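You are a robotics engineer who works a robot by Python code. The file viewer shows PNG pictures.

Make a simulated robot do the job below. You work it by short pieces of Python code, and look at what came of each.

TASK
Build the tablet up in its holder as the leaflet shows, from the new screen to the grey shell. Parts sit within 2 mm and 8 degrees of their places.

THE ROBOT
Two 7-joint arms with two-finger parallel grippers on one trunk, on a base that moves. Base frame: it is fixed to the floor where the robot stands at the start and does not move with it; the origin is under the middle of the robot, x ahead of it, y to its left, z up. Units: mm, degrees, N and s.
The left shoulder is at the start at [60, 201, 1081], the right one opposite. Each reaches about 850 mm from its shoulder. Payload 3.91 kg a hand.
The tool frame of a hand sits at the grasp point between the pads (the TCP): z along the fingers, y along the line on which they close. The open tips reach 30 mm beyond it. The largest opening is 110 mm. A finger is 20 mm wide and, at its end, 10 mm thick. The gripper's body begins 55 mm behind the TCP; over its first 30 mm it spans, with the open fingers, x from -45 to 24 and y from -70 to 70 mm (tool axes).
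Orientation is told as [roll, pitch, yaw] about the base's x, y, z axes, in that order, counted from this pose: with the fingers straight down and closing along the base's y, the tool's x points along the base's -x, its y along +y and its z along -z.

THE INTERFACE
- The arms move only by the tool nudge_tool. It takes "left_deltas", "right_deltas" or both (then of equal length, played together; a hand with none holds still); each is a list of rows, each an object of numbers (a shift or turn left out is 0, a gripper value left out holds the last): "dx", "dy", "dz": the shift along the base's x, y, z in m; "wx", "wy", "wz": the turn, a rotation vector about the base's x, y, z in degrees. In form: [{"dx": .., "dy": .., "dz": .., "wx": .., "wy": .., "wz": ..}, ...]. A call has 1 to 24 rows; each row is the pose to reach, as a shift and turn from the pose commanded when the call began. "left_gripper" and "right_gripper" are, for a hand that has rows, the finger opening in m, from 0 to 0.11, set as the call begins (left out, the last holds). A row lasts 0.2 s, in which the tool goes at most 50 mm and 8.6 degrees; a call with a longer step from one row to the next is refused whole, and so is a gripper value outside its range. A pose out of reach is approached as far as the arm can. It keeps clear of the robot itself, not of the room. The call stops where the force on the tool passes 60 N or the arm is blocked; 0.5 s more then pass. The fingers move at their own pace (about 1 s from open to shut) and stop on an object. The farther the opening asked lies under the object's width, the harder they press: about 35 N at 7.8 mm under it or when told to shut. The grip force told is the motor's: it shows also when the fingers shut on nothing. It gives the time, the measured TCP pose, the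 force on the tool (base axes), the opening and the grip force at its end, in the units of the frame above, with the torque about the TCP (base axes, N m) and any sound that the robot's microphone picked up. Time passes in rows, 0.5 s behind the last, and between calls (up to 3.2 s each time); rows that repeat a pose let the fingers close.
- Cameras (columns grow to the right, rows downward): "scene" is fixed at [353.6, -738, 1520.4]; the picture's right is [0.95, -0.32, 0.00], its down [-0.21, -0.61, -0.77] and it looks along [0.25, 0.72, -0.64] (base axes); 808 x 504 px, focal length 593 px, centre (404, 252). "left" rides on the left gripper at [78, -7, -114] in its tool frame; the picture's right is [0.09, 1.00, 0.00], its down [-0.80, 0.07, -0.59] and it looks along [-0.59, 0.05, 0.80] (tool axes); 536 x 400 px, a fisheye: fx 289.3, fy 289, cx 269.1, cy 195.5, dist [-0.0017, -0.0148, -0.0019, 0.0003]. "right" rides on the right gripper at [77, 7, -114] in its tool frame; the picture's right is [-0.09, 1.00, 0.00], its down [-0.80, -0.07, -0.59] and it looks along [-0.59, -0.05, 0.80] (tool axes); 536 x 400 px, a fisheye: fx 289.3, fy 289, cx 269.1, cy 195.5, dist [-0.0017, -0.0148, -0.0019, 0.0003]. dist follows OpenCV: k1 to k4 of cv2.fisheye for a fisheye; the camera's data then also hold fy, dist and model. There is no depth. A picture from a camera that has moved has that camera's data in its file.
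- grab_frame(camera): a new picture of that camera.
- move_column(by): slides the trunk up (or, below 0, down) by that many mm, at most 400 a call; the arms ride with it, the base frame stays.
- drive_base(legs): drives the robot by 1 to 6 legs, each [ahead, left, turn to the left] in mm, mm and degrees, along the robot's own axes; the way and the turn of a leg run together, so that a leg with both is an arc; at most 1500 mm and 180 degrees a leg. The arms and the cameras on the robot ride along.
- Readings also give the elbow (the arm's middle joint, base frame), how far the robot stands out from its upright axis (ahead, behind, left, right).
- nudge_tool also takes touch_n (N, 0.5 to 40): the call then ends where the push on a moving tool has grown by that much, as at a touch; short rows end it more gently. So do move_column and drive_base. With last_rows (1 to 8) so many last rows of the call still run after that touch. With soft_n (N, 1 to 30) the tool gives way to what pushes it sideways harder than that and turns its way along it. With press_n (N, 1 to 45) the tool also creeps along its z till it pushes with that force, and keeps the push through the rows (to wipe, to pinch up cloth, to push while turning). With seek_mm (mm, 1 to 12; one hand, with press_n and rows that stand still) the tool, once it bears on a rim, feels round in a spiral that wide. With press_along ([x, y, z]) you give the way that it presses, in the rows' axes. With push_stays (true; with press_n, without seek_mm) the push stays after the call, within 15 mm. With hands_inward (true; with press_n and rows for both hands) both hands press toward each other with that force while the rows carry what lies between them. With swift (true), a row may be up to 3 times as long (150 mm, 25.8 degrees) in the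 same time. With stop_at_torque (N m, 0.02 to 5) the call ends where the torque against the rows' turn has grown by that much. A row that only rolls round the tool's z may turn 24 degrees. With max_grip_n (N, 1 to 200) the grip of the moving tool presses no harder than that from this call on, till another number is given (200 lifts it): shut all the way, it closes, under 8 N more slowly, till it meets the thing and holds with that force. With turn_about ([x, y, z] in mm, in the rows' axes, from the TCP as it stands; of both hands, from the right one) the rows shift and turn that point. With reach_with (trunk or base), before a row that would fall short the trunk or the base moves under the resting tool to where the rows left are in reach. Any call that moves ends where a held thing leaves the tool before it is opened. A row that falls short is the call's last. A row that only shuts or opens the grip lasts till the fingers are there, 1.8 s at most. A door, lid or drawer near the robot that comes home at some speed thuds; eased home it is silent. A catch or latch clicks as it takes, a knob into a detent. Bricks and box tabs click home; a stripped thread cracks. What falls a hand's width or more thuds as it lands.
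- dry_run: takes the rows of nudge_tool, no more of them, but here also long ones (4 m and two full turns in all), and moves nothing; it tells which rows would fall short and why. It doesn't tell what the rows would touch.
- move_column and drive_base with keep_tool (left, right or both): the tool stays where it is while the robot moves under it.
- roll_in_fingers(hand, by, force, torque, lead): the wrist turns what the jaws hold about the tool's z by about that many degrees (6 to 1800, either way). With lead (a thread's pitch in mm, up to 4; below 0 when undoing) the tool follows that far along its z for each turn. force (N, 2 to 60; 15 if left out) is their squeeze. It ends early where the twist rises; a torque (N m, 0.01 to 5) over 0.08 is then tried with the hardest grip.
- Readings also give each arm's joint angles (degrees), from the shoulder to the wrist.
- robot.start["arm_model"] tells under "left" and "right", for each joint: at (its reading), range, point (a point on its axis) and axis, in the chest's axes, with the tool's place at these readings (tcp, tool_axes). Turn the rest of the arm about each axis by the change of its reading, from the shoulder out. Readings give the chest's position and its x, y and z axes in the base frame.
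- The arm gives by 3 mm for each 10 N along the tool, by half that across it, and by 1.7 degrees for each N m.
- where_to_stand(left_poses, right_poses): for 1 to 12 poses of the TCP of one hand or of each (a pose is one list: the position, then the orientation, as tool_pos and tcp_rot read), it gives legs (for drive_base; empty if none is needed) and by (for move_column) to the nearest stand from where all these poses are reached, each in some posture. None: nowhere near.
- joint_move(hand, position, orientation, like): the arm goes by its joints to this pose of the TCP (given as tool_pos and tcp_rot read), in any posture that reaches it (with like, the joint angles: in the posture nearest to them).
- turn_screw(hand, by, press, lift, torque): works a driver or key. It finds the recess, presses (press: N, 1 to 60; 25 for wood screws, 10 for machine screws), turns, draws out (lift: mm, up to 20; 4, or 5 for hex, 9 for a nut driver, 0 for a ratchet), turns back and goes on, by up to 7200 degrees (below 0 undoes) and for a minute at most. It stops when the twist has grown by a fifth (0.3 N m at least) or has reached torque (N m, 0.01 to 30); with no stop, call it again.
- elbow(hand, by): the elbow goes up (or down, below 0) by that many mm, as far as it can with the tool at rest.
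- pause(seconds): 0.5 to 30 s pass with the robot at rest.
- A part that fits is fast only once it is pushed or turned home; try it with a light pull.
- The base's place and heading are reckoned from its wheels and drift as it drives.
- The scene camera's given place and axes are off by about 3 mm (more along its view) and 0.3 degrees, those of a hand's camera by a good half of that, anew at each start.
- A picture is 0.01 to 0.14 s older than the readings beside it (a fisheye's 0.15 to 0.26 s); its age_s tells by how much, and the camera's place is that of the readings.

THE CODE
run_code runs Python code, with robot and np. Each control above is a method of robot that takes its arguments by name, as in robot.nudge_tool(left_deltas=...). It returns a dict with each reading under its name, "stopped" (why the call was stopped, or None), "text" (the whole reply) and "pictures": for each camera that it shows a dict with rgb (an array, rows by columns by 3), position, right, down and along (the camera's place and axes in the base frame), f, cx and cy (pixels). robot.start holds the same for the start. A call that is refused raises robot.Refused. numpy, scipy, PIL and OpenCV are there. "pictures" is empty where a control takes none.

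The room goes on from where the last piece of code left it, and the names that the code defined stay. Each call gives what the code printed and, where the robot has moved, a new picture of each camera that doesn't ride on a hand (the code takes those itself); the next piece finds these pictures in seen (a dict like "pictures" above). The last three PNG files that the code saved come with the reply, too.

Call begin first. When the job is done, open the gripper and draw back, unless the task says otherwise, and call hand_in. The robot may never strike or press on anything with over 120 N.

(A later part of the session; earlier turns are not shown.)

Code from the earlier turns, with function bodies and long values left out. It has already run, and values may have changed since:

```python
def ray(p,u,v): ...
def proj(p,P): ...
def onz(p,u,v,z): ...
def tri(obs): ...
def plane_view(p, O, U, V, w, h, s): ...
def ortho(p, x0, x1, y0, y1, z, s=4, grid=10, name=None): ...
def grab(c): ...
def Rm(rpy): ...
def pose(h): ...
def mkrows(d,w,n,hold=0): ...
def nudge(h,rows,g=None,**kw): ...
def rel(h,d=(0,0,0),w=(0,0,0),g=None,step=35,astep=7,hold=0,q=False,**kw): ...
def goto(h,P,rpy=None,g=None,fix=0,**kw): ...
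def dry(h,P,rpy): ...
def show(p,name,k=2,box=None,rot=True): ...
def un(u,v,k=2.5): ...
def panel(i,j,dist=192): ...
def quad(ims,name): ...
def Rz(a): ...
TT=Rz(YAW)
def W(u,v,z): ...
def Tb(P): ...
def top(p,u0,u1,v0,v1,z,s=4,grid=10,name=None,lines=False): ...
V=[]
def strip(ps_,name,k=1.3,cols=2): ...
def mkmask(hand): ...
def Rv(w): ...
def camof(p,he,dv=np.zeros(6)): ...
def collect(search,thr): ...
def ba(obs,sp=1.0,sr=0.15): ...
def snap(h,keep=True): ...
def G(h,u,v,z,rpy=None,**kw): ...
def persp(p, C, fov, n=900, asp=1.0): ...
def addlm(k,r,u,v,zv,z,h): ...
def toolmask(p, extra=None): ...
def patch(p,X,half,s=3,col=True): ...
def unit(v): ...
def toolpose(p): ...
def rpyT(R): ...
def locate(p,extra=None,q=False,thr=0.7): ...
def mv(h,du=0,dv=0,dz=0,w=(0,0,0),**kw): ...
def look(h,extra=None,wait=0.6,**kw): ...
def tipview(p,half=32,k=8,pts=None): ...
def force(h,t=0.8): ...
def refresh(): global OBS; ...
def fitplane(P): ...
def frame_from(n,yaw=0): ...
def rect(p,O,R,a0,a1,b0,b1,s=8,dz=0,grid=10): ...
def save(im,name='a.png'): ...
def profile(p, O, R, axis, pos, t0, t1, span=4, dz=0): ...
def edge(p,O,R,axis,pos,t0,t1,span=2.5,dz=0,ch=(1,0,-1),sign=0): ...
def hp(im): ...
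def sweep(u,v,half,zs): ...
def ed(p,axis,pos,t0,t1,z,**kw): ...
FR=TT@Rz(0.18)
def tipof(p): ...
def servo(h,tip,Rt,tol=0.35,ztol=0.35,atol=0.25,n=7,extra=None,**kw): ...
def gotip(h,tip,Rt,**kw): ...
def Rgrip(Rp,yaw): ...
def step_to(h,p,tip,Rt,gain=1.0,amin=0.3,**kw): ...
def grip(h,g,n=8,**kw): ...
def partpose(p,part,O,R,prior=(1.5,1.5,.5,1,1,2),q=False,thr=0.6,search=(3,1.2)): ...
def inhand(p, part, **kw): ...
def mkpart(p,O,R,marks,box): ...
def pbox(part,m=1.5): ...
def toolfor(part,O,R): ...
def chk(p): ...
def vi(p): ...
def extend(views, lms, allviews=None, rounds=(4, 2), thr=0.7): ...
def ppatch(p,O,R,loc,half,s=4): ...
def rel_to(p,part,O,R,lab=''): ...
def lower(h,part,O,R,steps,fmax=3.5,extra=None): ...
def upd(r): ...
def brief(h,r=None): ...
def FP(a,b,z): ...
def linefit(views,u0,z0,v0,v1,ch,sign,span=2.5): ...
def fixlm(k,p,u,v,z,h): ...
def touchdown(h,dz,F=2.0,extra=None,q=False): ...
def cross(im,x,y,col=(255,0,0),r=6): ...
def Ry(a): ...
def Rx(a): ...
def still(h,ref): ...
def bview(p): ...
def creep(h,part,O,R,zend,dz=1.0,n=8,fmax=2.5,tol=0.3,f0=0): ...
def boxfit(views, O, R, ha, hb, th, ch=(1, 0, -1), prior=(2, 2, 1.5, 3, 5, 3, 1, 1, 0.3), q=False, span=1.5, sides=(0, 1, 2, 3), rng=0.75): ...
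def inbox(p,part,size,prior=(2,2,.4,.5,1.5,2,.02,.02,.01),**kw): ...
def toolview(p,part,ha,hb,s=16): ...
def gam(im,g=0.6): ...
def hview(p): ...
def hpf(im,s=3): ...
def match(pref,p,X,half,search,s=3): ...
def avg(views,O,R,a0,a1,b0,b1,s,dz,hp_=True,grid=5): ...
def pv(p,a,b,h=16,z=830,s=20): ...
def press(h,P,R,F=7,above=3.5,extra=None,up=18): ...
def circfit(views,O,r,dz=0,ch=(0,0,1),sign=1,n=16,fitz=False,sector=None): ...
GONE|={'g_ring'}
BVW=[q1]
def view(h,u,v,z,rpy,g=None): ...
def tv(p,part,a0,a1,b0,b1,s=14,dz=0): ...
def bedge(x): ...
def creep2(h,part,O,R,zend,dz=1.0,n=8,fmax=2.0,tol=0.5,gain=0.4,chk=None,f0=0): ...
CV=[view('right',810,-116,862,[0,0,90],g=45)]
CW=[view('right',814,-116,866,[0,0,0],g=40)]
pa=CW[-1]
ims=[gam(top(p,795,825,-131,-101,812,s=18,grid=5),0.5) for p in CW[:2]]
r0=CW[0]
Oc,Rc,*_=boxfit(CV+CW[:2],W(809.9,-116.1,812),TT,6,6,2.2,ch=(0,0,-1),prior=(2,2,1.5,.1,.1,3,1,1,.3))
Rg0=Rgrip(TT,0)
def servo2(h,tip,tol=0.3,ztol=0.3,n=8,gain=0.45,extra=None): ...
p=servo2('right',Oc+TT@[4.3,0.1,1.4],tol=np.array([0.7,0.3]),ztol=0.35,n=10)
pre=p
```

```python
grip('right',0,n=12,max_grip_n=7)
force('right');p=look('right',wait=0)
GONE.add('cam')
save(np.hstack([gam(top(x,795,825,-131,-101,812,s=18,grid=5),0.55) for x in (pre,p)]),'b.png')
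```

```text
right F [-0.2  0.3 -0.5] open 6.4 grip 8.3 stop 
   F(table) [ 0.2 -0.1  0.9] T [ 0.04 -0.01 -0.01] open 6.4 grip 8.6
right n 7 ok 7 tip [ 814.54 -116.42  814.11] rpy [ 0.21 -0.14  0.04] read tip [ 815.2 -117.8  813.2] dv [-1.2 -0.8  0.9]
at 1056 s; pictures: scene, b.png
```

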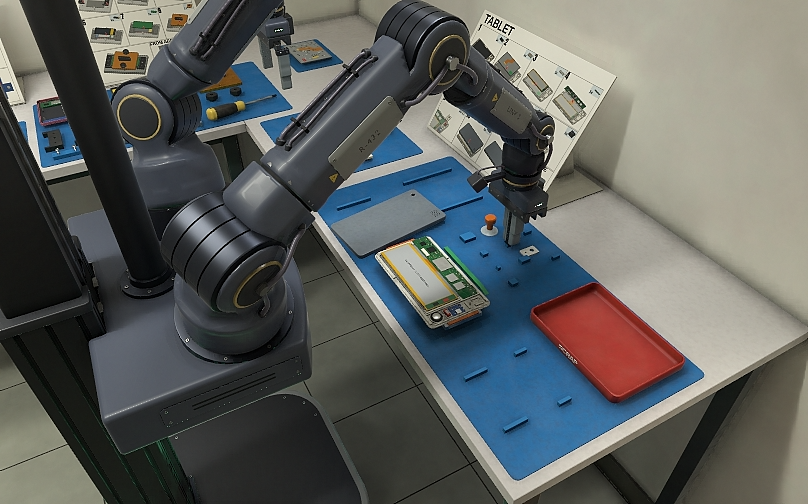

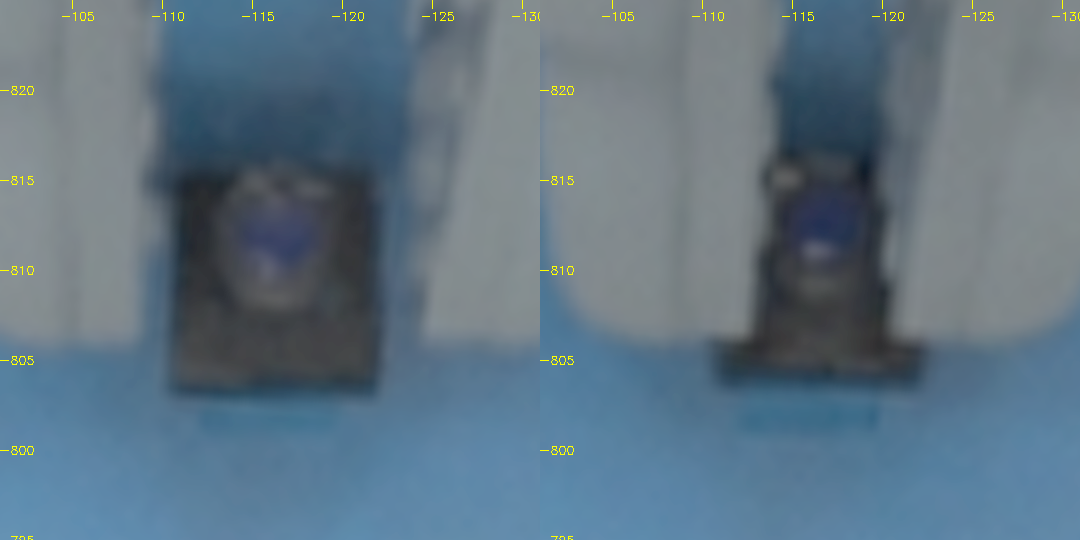

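```python
pc0=p
cam=mkpart(p,Oc+TT@[0.6,-0.3,0],Rc,[((0,0,3),(3,3))],(6,6,2.3))
print(cam['o'].round(2))
def camedges(x,q=False):
    O=x['t']+x['R']@cam['o'];R=x['R']@cam['r'];ch=(0,0,1)
    n=[edge(x,O,R,0,-6,b-1.2,b+1.2,2,dz=-2.3,ch=ch,sign=-1) for b in(-4,0,4)]
    f=edge(x,O,R,0,6,-1.5,1.0,2,ch=ch,sign=1)
    l=edge(x,O,R,1,6,-6,-5,2,ch=ch,sign=1);r=edge(x,O,R,1,-6,-6,-5,2,ch=ch,sign=-1)
    return n,f,l,r
mv('right',0,0,5,step=1.2)
p1=look('right',pbox(cam))
mv('right',0,0,45,step=8)
p2=look('right',pbox(cam));force('right')
for x in (pc0,p1,p2): print(camedges(x))
save(np.hstack([gam(tv(x,cam,-12,12,-10,10,s=18),0.55) for x in (pc0,p1,p2)]),'a.png')
```

```text
[ 4.16 -0.12 31.96]
right n 7 ok 7 tip [ 813.49 -116.76  818.27] rpy [ 0.13 -0.28  0.03] read tip [ 814.7 -119.3  817.5] dv [-1.6 -0.7  0.2]
right n 9 ok 9 tip [ 814.15 -115.88  862.95] rpy [ 0.14 -0.18  0.05] read tip [ 813.6 -117.9  863. ] dv [-1.1 -0.4  0. ]
   F(table) [-0.7  0.1  0.8] T [-0.02  0.02  0.02] open 6.6 grip 8.9
([-6.08, -5.91, -5.88], 7.02, 5.9, -5.89)
([-6.08, -5.78, -5.57], 4.93, 5.89, -5.91)
([-6.05, -5.86, -5.86], 5.8, 6.04, -5.77)
at 1061 s; pictures: scene, a.png
```

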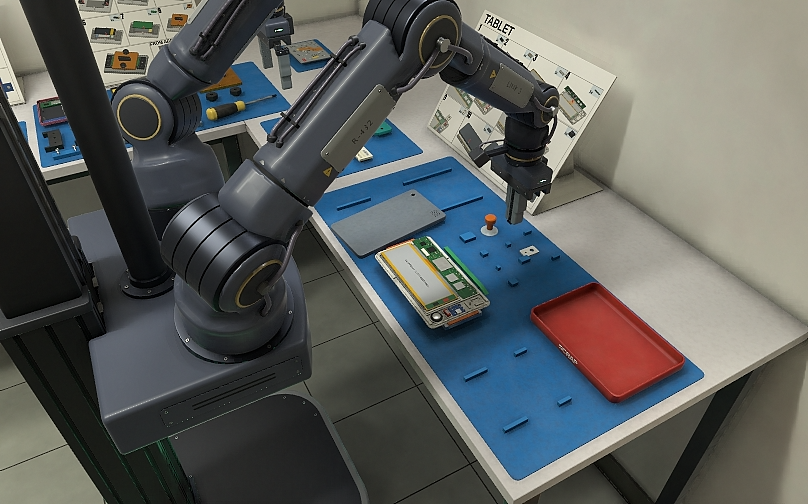

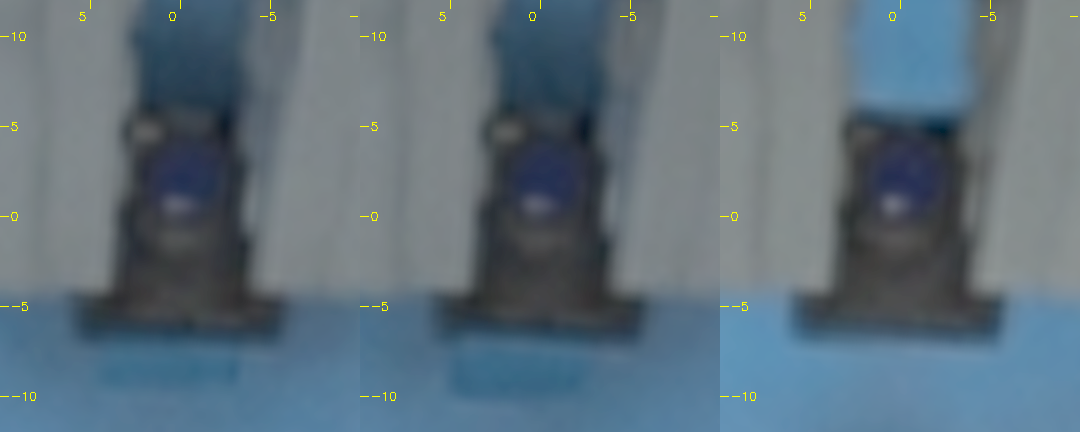

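```python
cam['r']=cam['r']@Rz(-1.2)
Ocam=FP(39.15,-99.5,830.3)
tip,Rt=toolfor(cam,Ocam,FR)
gotip('right',W(800,-150,880),Rt,step=15)
gotip('right',tip+[0,0,35],Rt,step=20)
gotip('right',tip+[0,0,15],Rt,step=6)
p=servo('right',tip+[0,0,9],Rt,tol=0.6,ztol=0.8,atol=0.35,n=5,extra=pbox(cam),step=2,touch_n=4)
rel_to(p,cam,Ocam,FR);print(camedges(p),p['names'])
show(p,'a.png',4,(150,40,390,200))
save(pv(p,36,-99.5,h=20,z=830.1,s=18),'b.png')
```

```text
servo n 18 err [ 0.14 -0.14 -5.44] [ 0.17 -0.07 -0.15]
  servo n 17 err [-1.08  0.46  0.38] [ 0.2  -0.04 -0.11]
  servo n 17 err [-0.01 -0.09 -0.22] [ 0.15 -0.06 -0.14]
   off [0.01 0.07 9.23] ang [-0.15  0.06  0.14] tipz 841.49 n 17
([-5.97, -5.78, -5.92], 6.88, 5.97, -5.84) ['n1', 'f_c1', 'f_c2', 'f_cn', 'f_b1', 'spL', 'g_red', 'g_redF', 'g_blk', 'g_b1', 'g_wb', 'g_wa', 'g_smd', 'g_smd2', 'g_cl1', 'g_cl2', 'g_txt']
at 1069 s; pictures: scene, a.png, b.png
```

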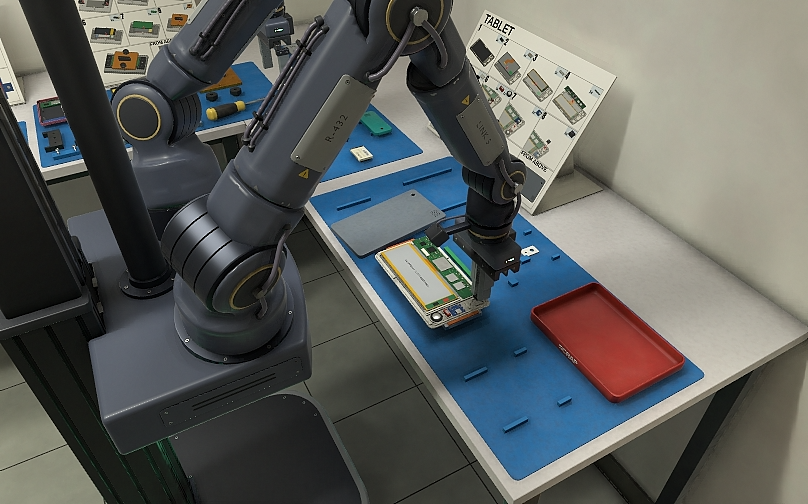

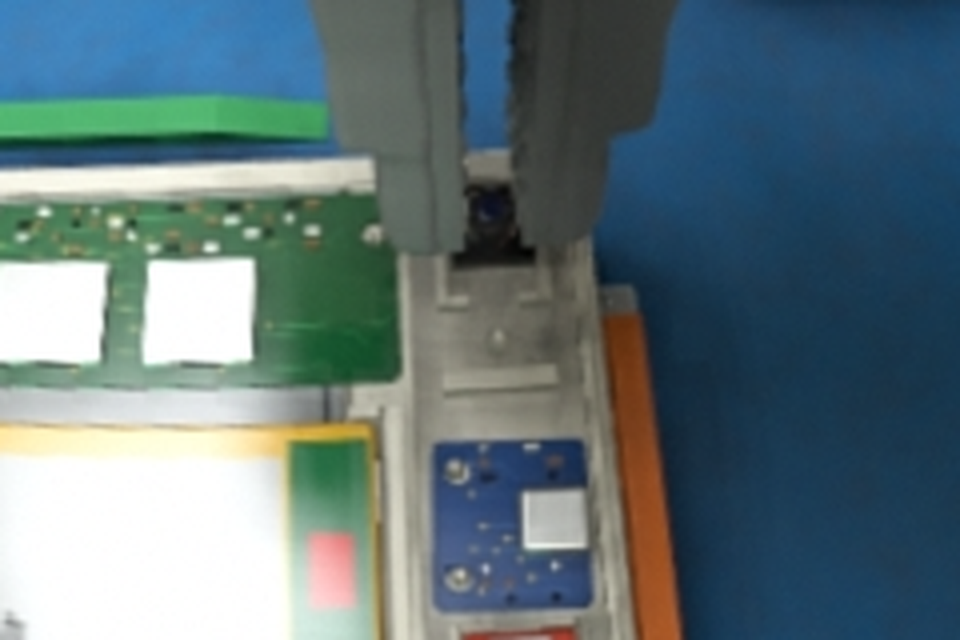

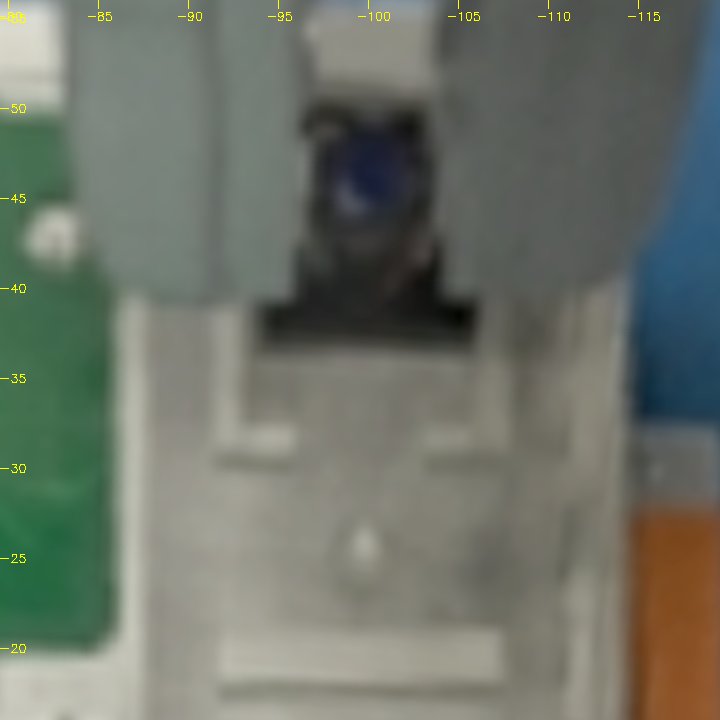

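```python
mv('right',0,0,-4.3,step=1.0,touch_n=4)
p=creep2('right',cam,Ocam,FR,zend=3.1,dz=0.9,n=10,tol=0.35,gain=0.4,chk=lambda p:camedges(p)[0])
save(pv(p,36,-99.5,h=16,z=830.1,s=22),'b.png')
```

```text
off [ 0.14 -0.68  3.72] tipz 835.99 n 17 F [-0.2  1.7  0.2] [-5.91, -5.83, -6.0]
  off [ 0.2  -0.14  4.21] tipz 836.48 n 17 F [-0.6  0.9  0.4] [-5.96, -5.85, -5.98]
  off [-0.35 -0.51  3.33] tipz 835.6 n 17 F [-0.6  1.1 -0.4] [-6.13, -5.86, -6.13]
  off [-0.35 -0.51  3.37] tipz 835.63 n 17 F [-0.2  0.6  0. ] [-6.07, -5.84, -6.14]
  off [-0.33 -0.51  3.39] tipz 835.66 n 17 F [0.3 0.2 0.9] [-6.04, -5.84, -6.1]
  off [ 0.53 -0.4   2.66] tipz 834.94 n 17 F [0.6 0.6 0.4] [-5.94, -5.87, -6.0]
  off [0.56 0.14 3.05] tipz 835.33 n 17 F [0.9 0.2 0.6] [-5.93, -5.86, -5.99]
  off [0.53 0.16 3.05] tipz 835.32 n 17 F [ 1.2 -0.7 -0.5] [-5.9, -5.85, -5.98]
  off [0.53 0.15 3.04] tipz 835.31 n 17 F [-0.9 -0.7 -0.6] [-5.93, -5.84, -6.02]
  off [0.52 0.15 3.05] tipz 835.32 n 17 F [ 0.1 -0.7  0.1] [-5.93, -5.87, -6.0]
at 1080 s; pictures: scene, b.png
```

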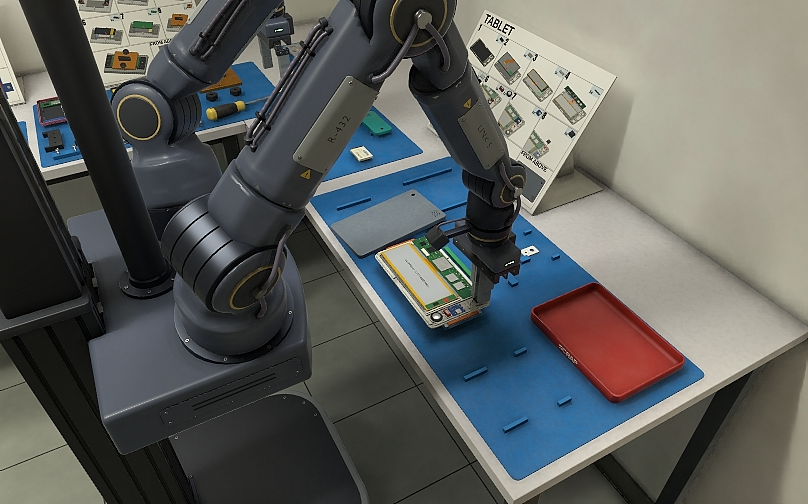

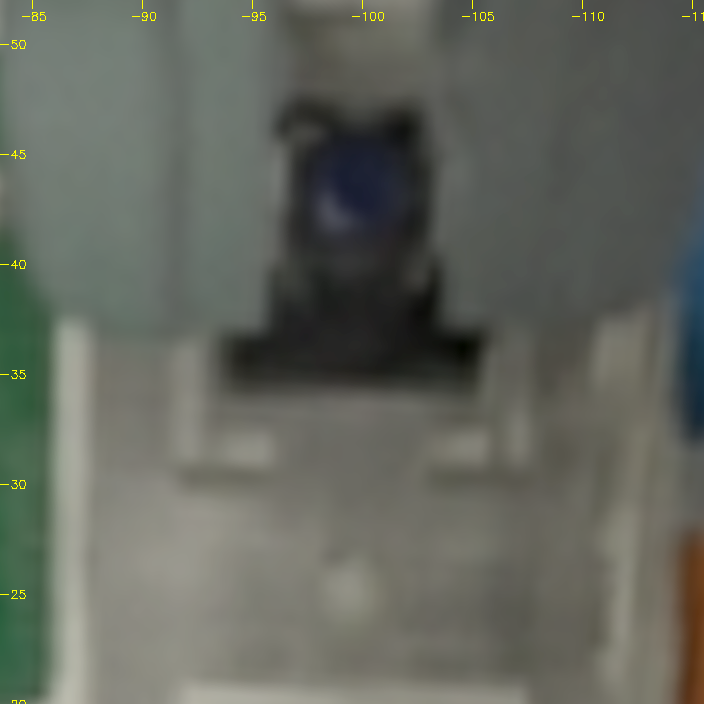

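```python
def st(h,part,O,chk=None):
    r=upd(robot.pause(seconds=0.6));f=Tb(r[h+'_wrist_force']);p=look(h,pbox(part),q=True,wait=0)
    d=FR.T@(p['t']+p['R']@part['o']-O);print('  off',d.round(2),'tipz',tipof(p)[2].round(2),'n',len(p['names']),'F',f.round(1),chk(p) if chk else '');return p,d,f
ck=lambda p:camedges(p)[0]
for i in range(10):
    p,d,f=st('right',cam,Ocam,ck)
    if f[2]>2.2 or d[2]<1.3: break
    ok=np.abs(d[:2]).max()<0.4 or d[2]<1.8
    c=-d*(0.3 if ok else 0.6);c[2]=-0.8 if ok else 0
    rel('right',FR@c,step=0.6,q=True,touch_n=4)
save(pv(p,36,-99.5,h=16,z=830.1,s=22),'b.png')
```

```text
off [0.53 0.15 3.05] tipz 835.32 n 17 F [ 1.  -0.2  0.4] [-5.94, -5.85, -6.0]
  off [-0.02 -0.21  2.43] tipz 834.69 n 17 F [0.5 0.8 0.1] [-6.07, -5.88, -6.15]
  off [ 0.02 -0.2   2.48] tipz 834.74 n 17 F [ 0.3  0.6 -0.1] [-5.94, -5.88, -6.08]
  off [-0.03  0.31  1.26] tipz 833.53 n 17 F [-0.2 -1.1  0.9] [-5.98, -5.88, -6.09]
at 1085 s; pictures: scene, b.png
```

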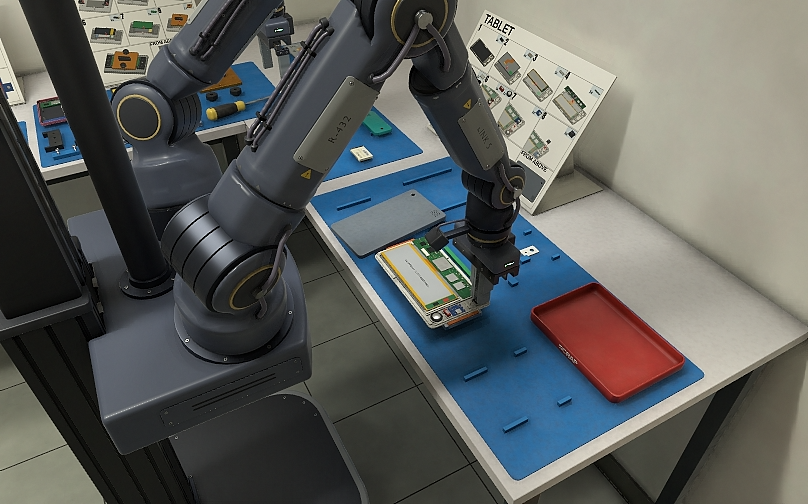

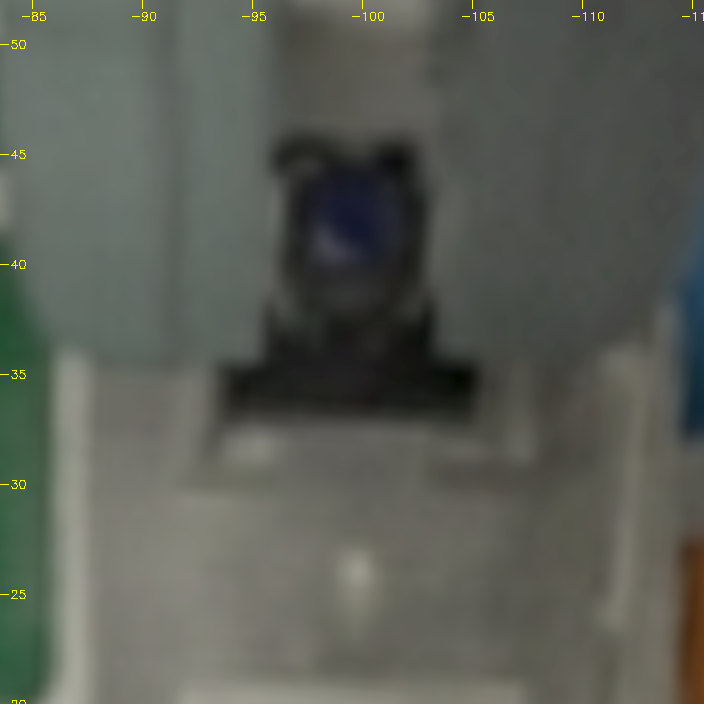

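```python
grip('right',9.7,n=6)
force('right');p1=look('right',pbox(cam),wait=0)
mv('right',0,0,6,step=1.5);force('right')
mv('right',0,0,14,step=4)
grip('right',50,n=6,max_grip_n=200)
GONE.add('g_cam')
p=look('right');V.append(p)
save(np.hstack([pv(p1,36,-99.5,h=16,z=830.1,s=17),pv(p,36,-99.5,h=16,z=830.1,s=17)]),'a.png')
boxfit([p],Ocam,FR,6,6,0.3,ch=(-1,-1,-1),prior=(2,2,.01,.01,.01,3,1,1,.01));print(Tb(Ocam))
```

```text
right F [ 0.3 -1.9 -0.7] open 8.4 grip 0.0 stop 
   F(table) [-0.3 -0.8 -1.2] T [-0.07 -0.01 -0.01] open 8.4 grip 0.0
right n 17 ok 12 tip [ 663.75 -233.06  832.94] rpy [-0.11 -0.05  1.5 ] read tip [ 664.5 -235.3  833. ] dv [ 0.1 -1.3  0. ]
   F(table) [ 0.3  0.6 -0.9] T [-0.02  0.03 -0.01] open 8.7 grip 0.1
right F [-0.7 -0.1  1. ] open 50.2 grip 0.0 stop 
right n 15 ok 14 tip [ 663.25 -231.97  853.47] rpy [0.05 0.05 1.5 ] read tip [ 663.5 -233.   853.6] dv [-1.1 -0.5 -1.3]
  box [ 658.76 -233.66  830.3 ] [0.   0.   0.26] size [12.28 12.02  0.3 ] n 16 mad 0.06
[ 659.56239476 -233.82651584  830.3       ]
at 1093 s; pictures: scene, a.png
```

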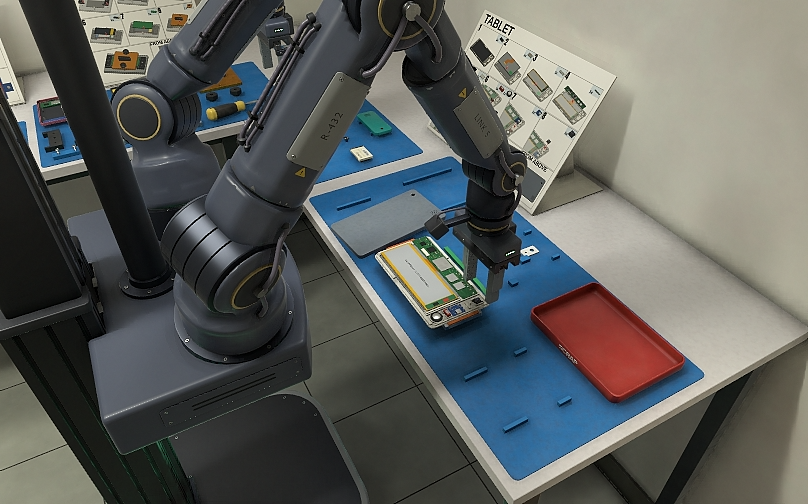

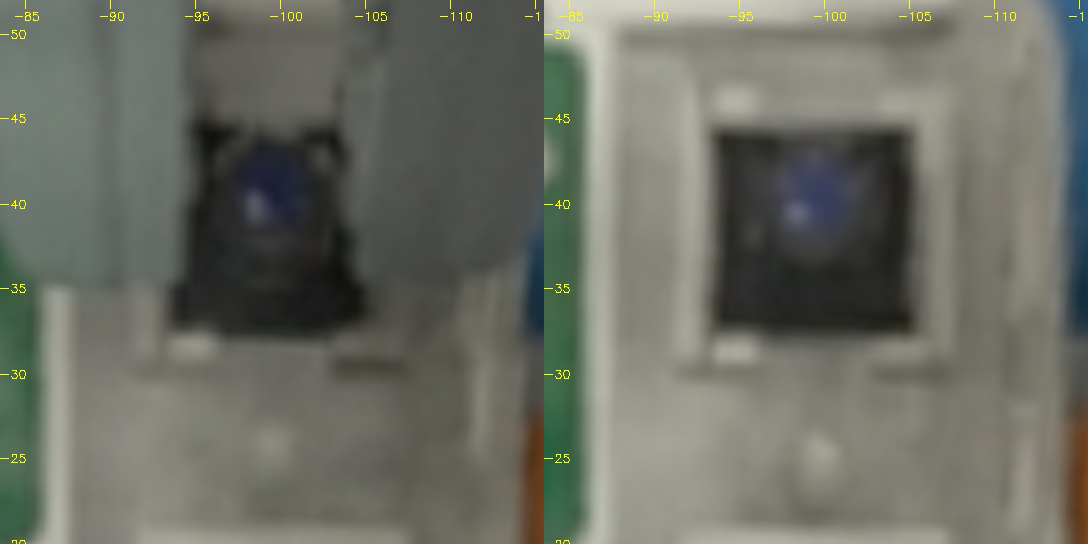

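```python
p=press('right',FP(40.0,-99.5,834.0),Rgrip(FR,0),F=5)
grip('right',60,n=6,max_grip_n=200)
G('right',660,-225,905,[0,0,45],q=True);G('right',655,-220,900,[0,0,90],q=True)
pt=view('right',652,-228,882,[0,0,90])
save(pv(pt,32,-99.5,h=22,z=830.1,s=18),'a.png')
G('right',645,-205,890,[0,-25,90],q=True); G('right',645,-195,876,[0,-50,90],q=True)
p=look('right');pob=p
save(gam(persp(p,FP(28,-99.5,830),70,1100,0.5),0.8),'b.png')
```

```text
right F [ 0.4 -0.2  0.5] open 0.1 grip 26.4 stop 
  servo n 17 err [ 0.11 -1.75 -4.59] [ 0.13 -0.16  0.03]
  servo n 17 err [-0.37  0.96 -0.2 ] [ 0.19 -0.17  0.05]
  servo n 17 err [ 0.5  -0.08 -0.56] [ 0.16 -0.13  0.05]
   F(table) [ 0.5 -0.3 -0.1] T [-0.02  0.    0.  ] open 0.1 grip 26.6
right F [0.4 0.5 0.1] open 0.1 grip 27.0 stop stopped in row 7 (right hand): the force on the tool changed by as much as was asked; the 
   F(table) [-0.1 -0.5  1.8] T [ 0.02 -0.01  0.  ] open 0.1 grip 26.9
     tip [  39.53 -100.89] 835.15 17
   F(table) [-1.9  0.1  5.8] T [-0.03  0.1   0.  ] open 0.1 grip 26.8
     tip [  39.6  -100.77] 834.94 17
right F [-0.1 -0.4 -0.3] open 59.6 grip 0.0 stop 
right n 10 ok 8 tip [ 652.83 -228.49  852.95] rpy [-0.31 -0.53 90.04] read tip [ 653.1 -229.4  853.1] dv [0.3 1.4 0.6]
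locate: too few 0
at 1115 s; pictures: scene, a.png, b.png
```

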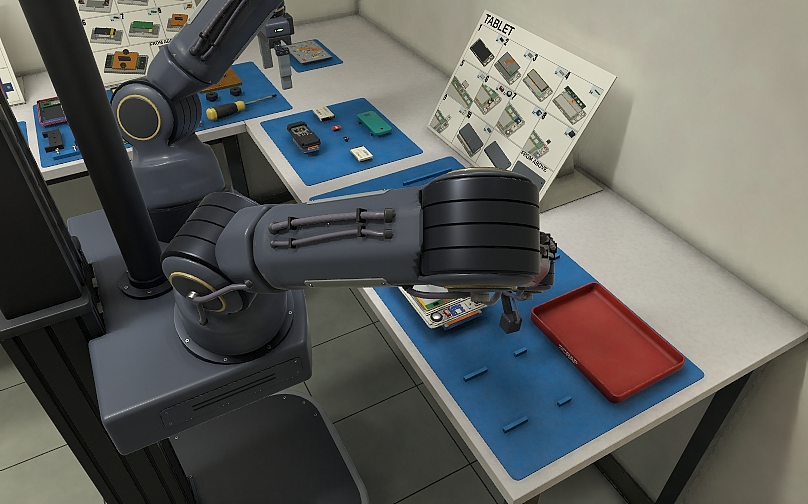

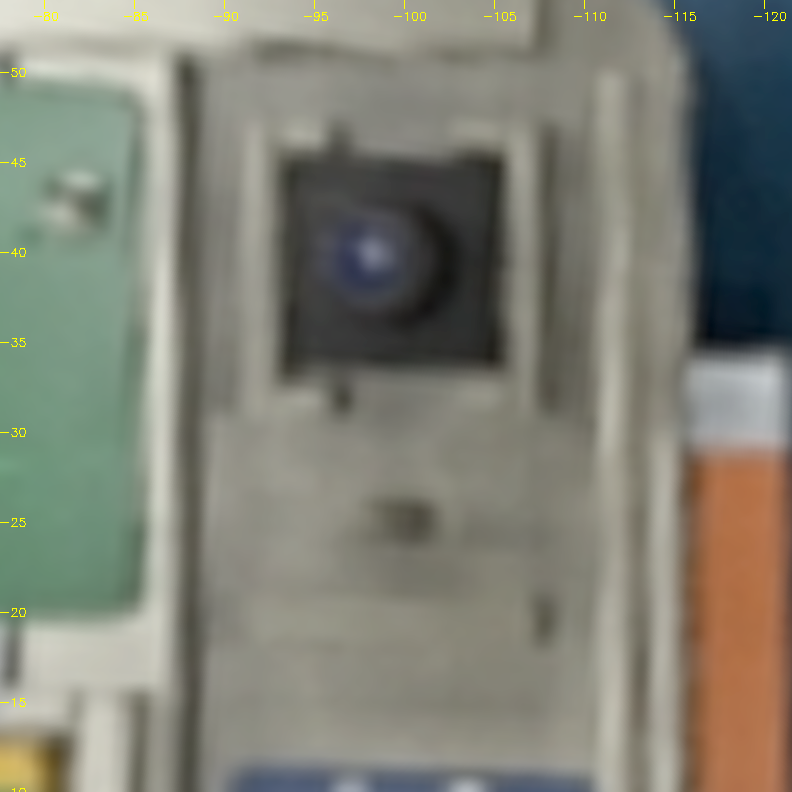

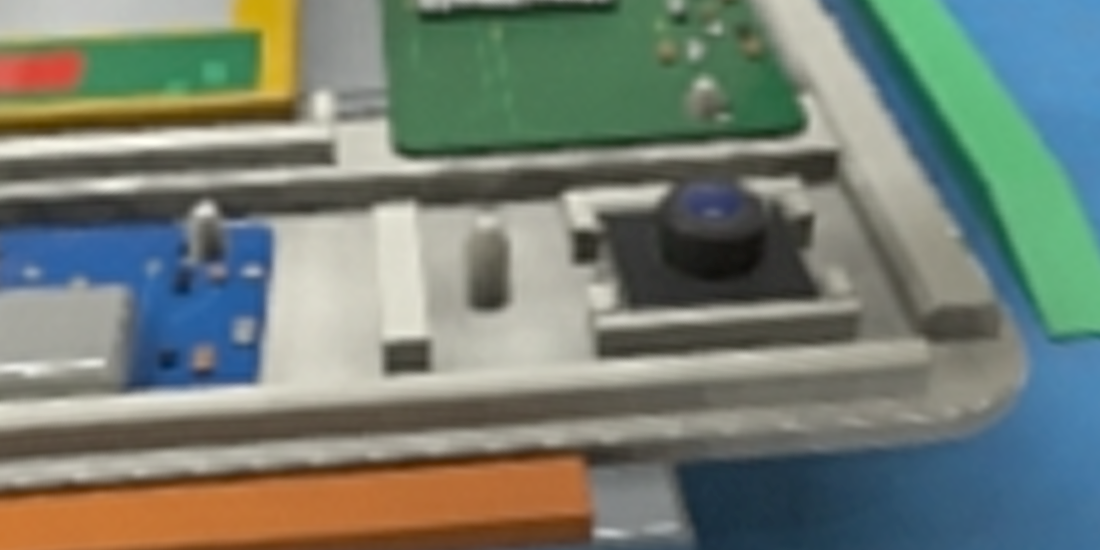

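```python
G('right',650,-205,895,[0,-25,90],q=True);G('right',680,-200,910,[0,0,90],q=True)
G('right',825,-150,900,[0,0,90],q=True)
KV=[view('right',833.5,-147,858,[0,0,90],g=44)]
vs=[KV[0],CV[0],CV[1],BVW[4]]
Ok_,Rk_,ha,hb,th=boxfit(vs,W(833.5,-149.6,804.3),TT,16,10,2.4,ch=(1,0,0),prior=(2,2,1.0,.1,.1,3,1,1,.3),rng=0.6)
for x in vs: boxfit([x],Ok_,Rk_,ha,hb,th,ch=(1,0,0),prior=(2,2,.01,.01,.01,3,1,1,.01),rng=0.6)
save(np.hstack([top(x,795,860,-180,-125,z,s=10,grid=5) for x,z in ((KV[0],804.3),(CV[0],809.8))]),'a.png')
```

```text
right n 13 ok 9 tip [ 834.12 -147.28  828.22] rpy [-0.27 -0.29 89.58] read tip [ 833.2 -148.2  828.5] dv [-0.6  0.2  0.4]
  box [ 833.92 -149.91  804.92] [-0.01 -0.    0.24] size [32.11 19.94  0.8 ] n 64 mad 0.06
  box [ 833.97 -149.9   804.92] [-0.01 -0.    0.11] size [32.05 19.78  0.8 ] n 16 mad 0.07
  box [ 833.88 -149.91  804.92] [-0.01 -0.    0.2 ] size [32.16 19.94  0.8 ] n 16 mad 0.03
  box [ 833.97 -149.87  804.92] [-0.01 -0.    0.27] size [32.07 19.92  0.8 ] n 16 mad 0.07
  box [ 833.89 -149.98  804.92] [-0.01 -0.    0.46] size [32.14 20.12  0.8 ] n 16 mad 0.04
at 1120 s; pictures: scene, a.png
```

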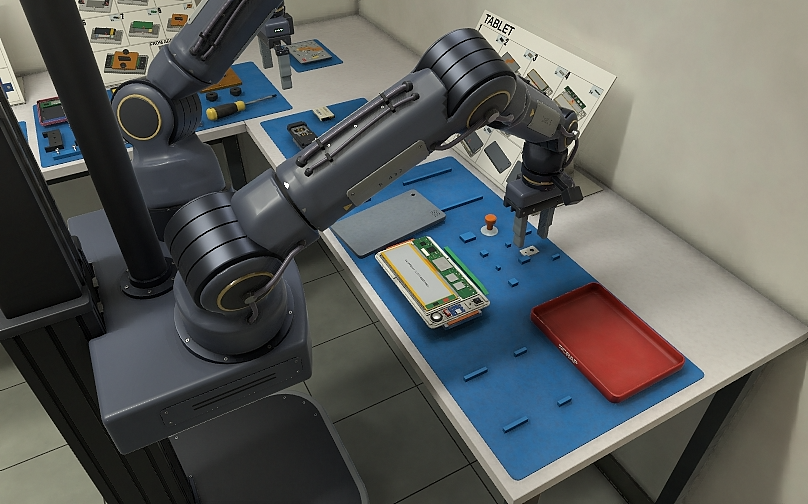

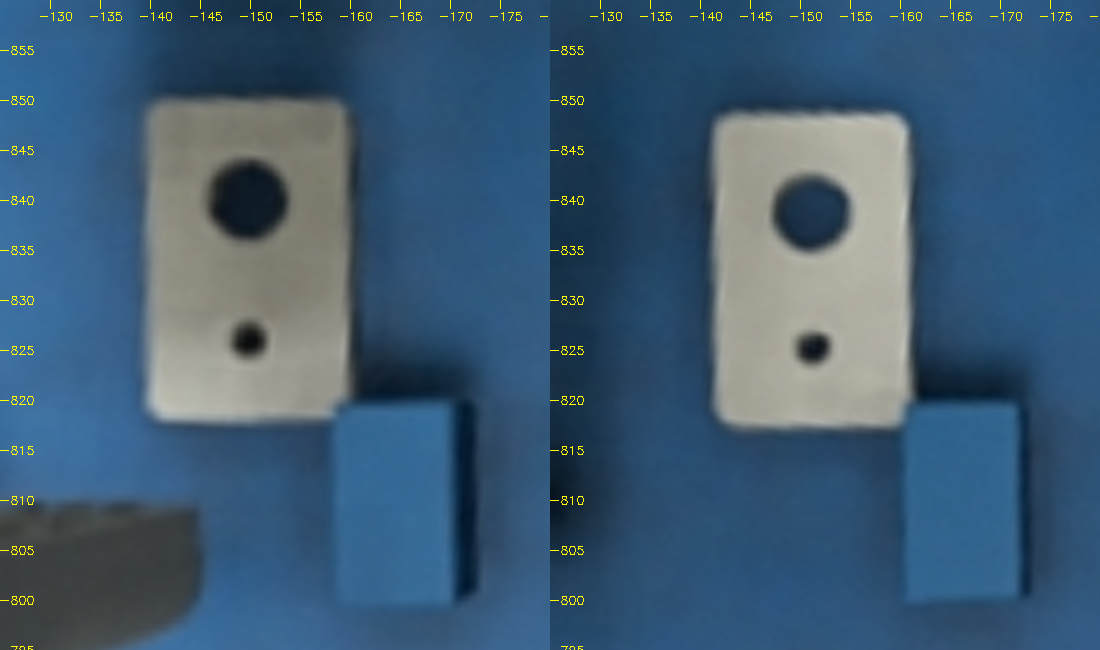

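```python
Ok_=Ok_.copy();Ok_[2]=804.7
Ok_,Rk_,ha,hb,th=boxfit(vs,Ok_,TT,16,10,0.8,ch=(1,0,0),prior=(2,2,.01,.01,.01,3,1,1,.01),rng=0.6)
H1=circfit(vs,Ok_+Rk_@[6.2,0,0],4.0,ch=(1,0,0),sign=1);H2=circfit(vs,Ok_+Rk_@[-8.0,0,0],1.8,ch=(1,0,0),sign=1)
print(Rk_.T@(H1-Ok_),Rk_.T@(H2-Ok_))
for k in('brk','brk2','brkFL'): pass
Rg9=Rgrip(Rk_,90)
tipk=Ok_+Rk_@[-0.25,2.0,0]
gotip('right',tipk+[0,0,15],Rg9,g=38,step=5)
p=servo('right',tipk+[0,0,8],Rg9,tol=0.5,ztol=0.7,atol=0.3,n=5,step=3,touch_n=4)
print(p['names'])
save(top(p,795,865,-180,-125,804.7,s=12,grid=5),'a.png')
```

```text
box [ 833.95 -149.85  804.7 ] [-0.   -0.    0.25] size [32.15 19.96  0.8 ] n 64 mad 0.05
  circle [ 839.89 -149.93  804.7 ] dia 7.84 n 64 mad 0.06
  circle [ 825.94 -150.04  804.7 ] dia 3.12 n 64 mad 0.04
[ 5.93756832 -0.10468745 -0.00077279] [-8.01048747 -0.15524621 -0.00048317]
  servo n 11 err [ 0.37 -0.92 -7.39] [-0.27  0.32  0.22]
  servo n 11 err [-1.28 -0.63  0.26] [-0.09 -0.15 -0.14]
  servo n 11 err [-0.08 -0.99  0.07] [-0.04 -0.21 -0.17]
  servo n 11 err [-0.07 -1.    0.08] [-0.04 -0.22 -0.17]
  servo n 11 err [ 0.85  0.13 -0.01] [-0.1  -0.25 -0.13]
['brk', 'brk2', 'b1', 'b2', 'b3', 'b5', 'n1', 'h_b3', 'h_b2', 'h_b5', 'h_sp']
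at 1127 s; pictures: scene, a.png
```

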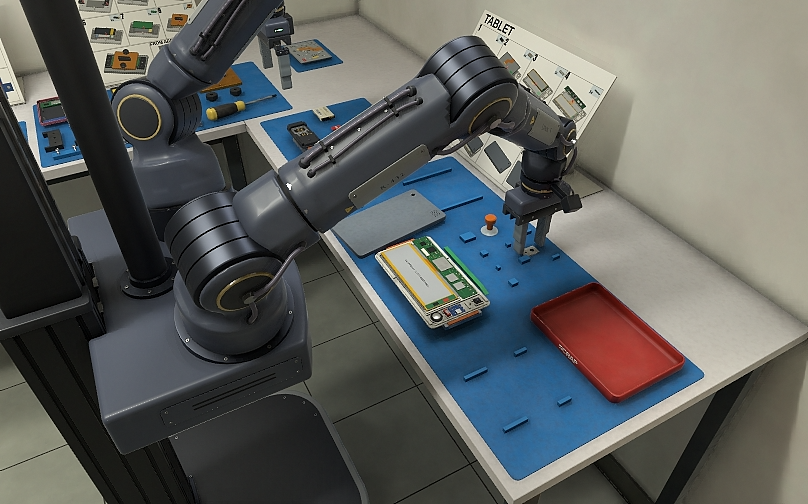

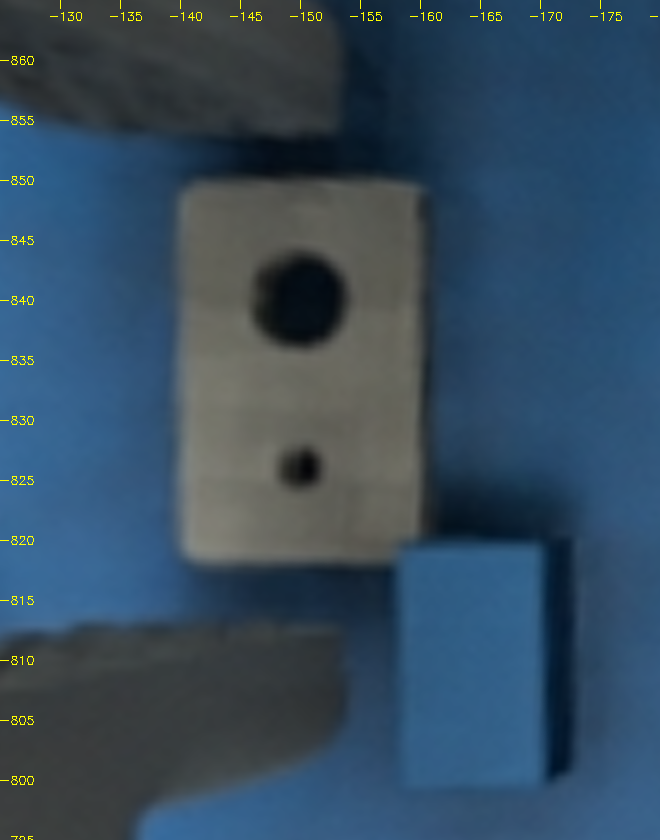

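```python
mv('right',0.5,0.2,-7.5,step=1.2,touch_n=3)
p=servo2('right',np.r_[tipk[:2],803.0],tol=np.array([0.45,0.8]),ztol=0.35,n=9)
pre=p;f=force('right')
if abs(f[2])<2:
    grip('right',0,n=12,max_grip_n=8)
    force('right');p=look('right',wait=0)
save(np.hstack([gam(top(x,810,860,-170,-130,804.7,s=13,grid=5),0.8) for x in (pre,p)]),'a.png')
```

```text
servo2 n 8 [-0.36  0.51 -1.88]
  servo2 n 8 [ 0.06  0.72 -1.09]
  servo2 n 9 [ 0.32  0.17 -0.69]
  servo2 n 9 [ 0.32  0.25 -0.74]
  servo2 n 8 [-0.58 -0.03  0.23]
  servo2 n 8 [-0.26  0.15 -0.09]
   F(table) [-0.6  1.2 -0.9] T [ 0.    0.   -0.01] open 37.6 grip 0.1
right F [-0.6  0.3 -0.5] open 32.1 grip 10.6 stop 
   F(table) [-0.4 -0.1 -0.1] T [-0.01  0.01  0.  ] open 32.1 grip 10.4
right n 8 ok 5 tip [ 834.19 -148.2   803.24] rpy [ 0.41 -0.09 90.28] read tip [ 834.1 -149.   803.1] dv [-0.2  2.2 -0.6]
at 1139 s; pictures: scene, a.png
```

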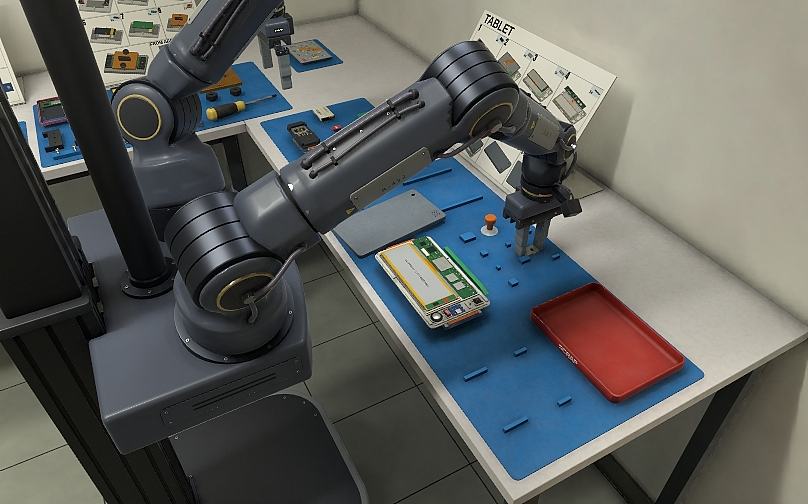

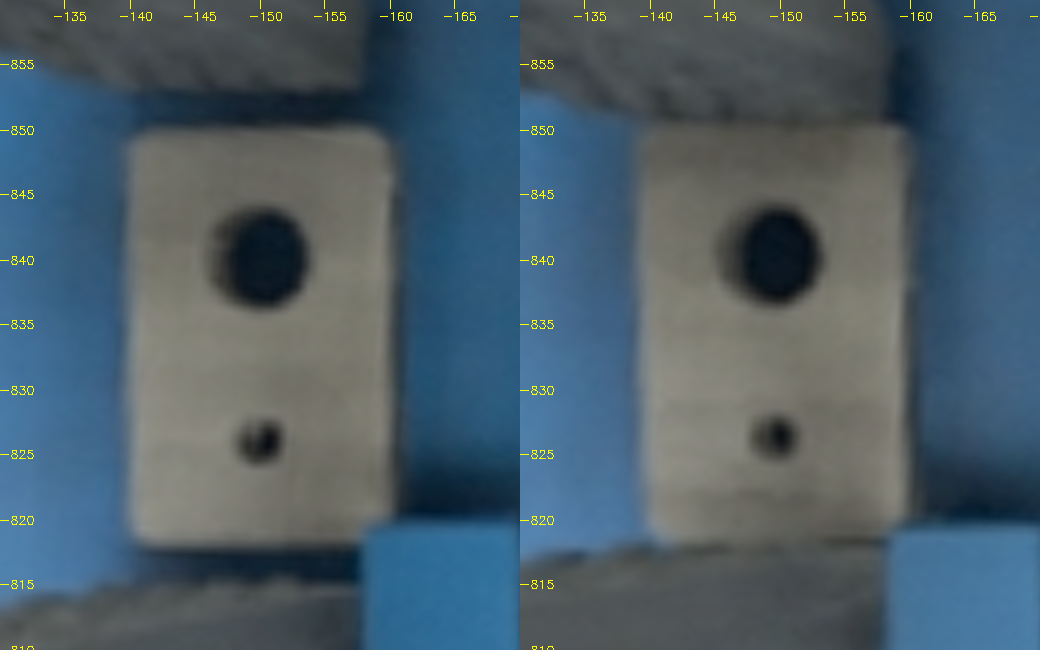

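```python
for k in('brk','brk2','brkFL'): GONE.add(k)
brk=mkpart(pre,Ok_,Rk_,[((6,0,0),(6,6)),((-8,0,0),(4,4))],(16,10,2.5))
pk0=locate(p,pbox(brk))
def brkfit(x,q=False):
    O=x['t']+x['R']@brk['o'];R=x['R']@brk['r']
    L=[edge(x,O,R,1,10,a-2,a+2,2,ch=(1,0,-1),sign=-1) for a in(-10,0,10)]
    Rr=[edge(x,O,R,1,-10,a-2,a+2,2,ch=(1,0,0),sign=1) for a in(-9,0,10)]
    hh=[edge(x,O,R,0,6+s*4,-1.5,0.5,1.5,ch=(1,0,0),sign=s) for s in(-1,1)]
    return L,Rr,hh
print(brkfit(pre));print(brkfit(pk0))
mv('right',0,0.5,5,step=1.2);p1=look('right',pbox(brk));print(brkfit(p1))
mv('right',0,0,40,step=8);p2=look('right',pbox(brk));print(brkfit(p2));force('right')
save(np.hstack([gam(tv(x,brk,-20,20,-15,15,s=12),0.8) for x in (pk0,p1,p2)]),'a.png')
```

```text
right n 6 ok 5 tip [ 834.37 -148.15  803.69] rpy [ 0.37 -0.15 90.34] read tip [ 834.1 -149.   803.1] dv [-0.1  2.1 -0.2]
([10.0, 9.96, 9.94], [-10.13, -10.1, -10.17], [2.29, 9.98])
([10.56, 10.71, 10.96], [-9.73, -9.43, -9.48], [2.4, 9.75])
right n 9 ok 5 tip [ 834.26 -147.39  807.98] rpy [ 0.43 -0.04 90.4 ] read tip [ 833.5 -148.8  808.3] dv [-1.   0.3  0.4]
([10.55, 10.73, 10.9], [-10.04, -9.65, -10.4], [2.36, 9.74])
right n 11 ok 9 tip [ 833.56 -147.12  848.19] rpy [ 0.35 -0.09 90.43] read tip [ 833.7 -148.1  848.3] dv [-0.8  0.8  0.5]
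([10.5, 10.66, 10.87], [-10.86, -10.7, -10.64], [1.51, 11.08])
   F(table) [-0.3  0.  -0.9] T [-0.01  0.02  0.02] open 32.1 grip 11.1
at 1143 s; pictures: scene, a.png
```

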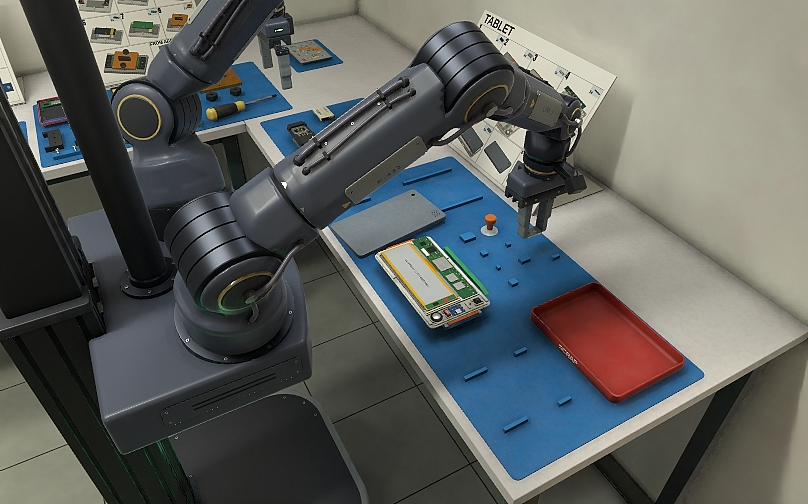

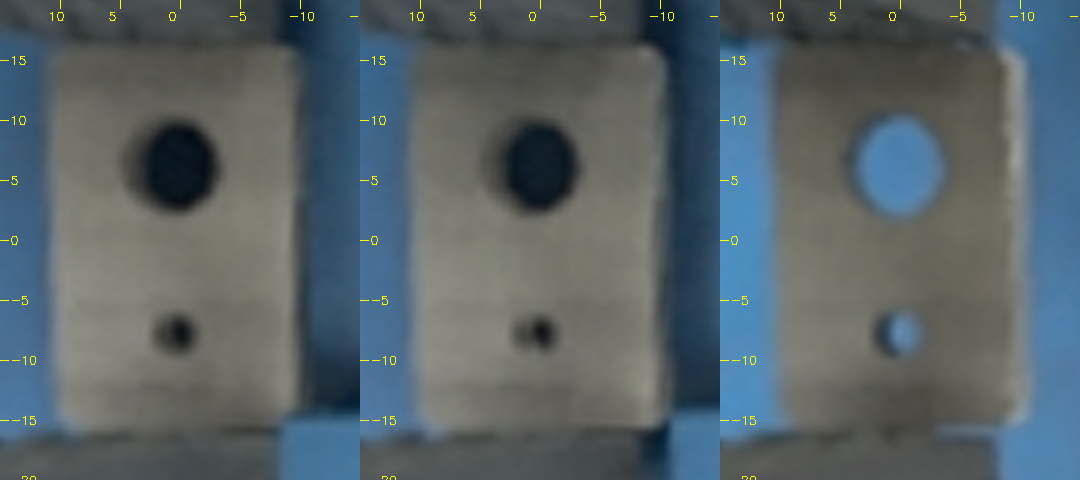

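```python
brk['o']=brk['o']+brk['r']@[0.1,0.7,0];brk['r']=brk['r']@Rz(1.0)
print(brkfit(p2))
Obrk=FP(33.1,-99.5,832.9)
tip,Rt=toolfor(brk,Obrk,FR)
gotip('right',W(790,-180,875),Rt,step=15)
gotip('right',tip+[0,0,35],Rt,step=20)
gotip('right',tip+[0,0,16],Rt,step=6)
p=servo('right',tip+[0,0,10],Rt,tol=0.6,ztol=0.8,atol=0.35,n=5,extra=pbox(brk),step=2,touch_n=4)
rel_to(p,brk,Obrk,FR);print(brkfit(p),p['names'])
show(p,'a.png',4,(150,40,390,200))
save(pv(p,33,-99.5,h=22,z=834,s=18),'b.png')
```

```text
([9.98, 9.97, 9.99], [-11.34, -11.4, -11.46], [1.54, 10.93])
  servo n 6 err [-0.86 -2.58 -5.5 ] [ 0.04 -0.08 -0.16]
  servo n 6 err [ 0.23  0.3  -0.11] [ 0.03 -0.07  0.  ]
   off [-0.23 -0.3  10.12] ang [-0.03  0.07 -0.  ] tipz 841.4 n 6
([10.03, 9.99, 10.25], [-11.44, -10.4, -11.36], [2.06, 10.0]) ['b3', 'g_blk', 'g_b2', 'g_smd', 'g_cl1', 'g_NR']
at 1150 s; pictures: scene, a.png, b.png
```

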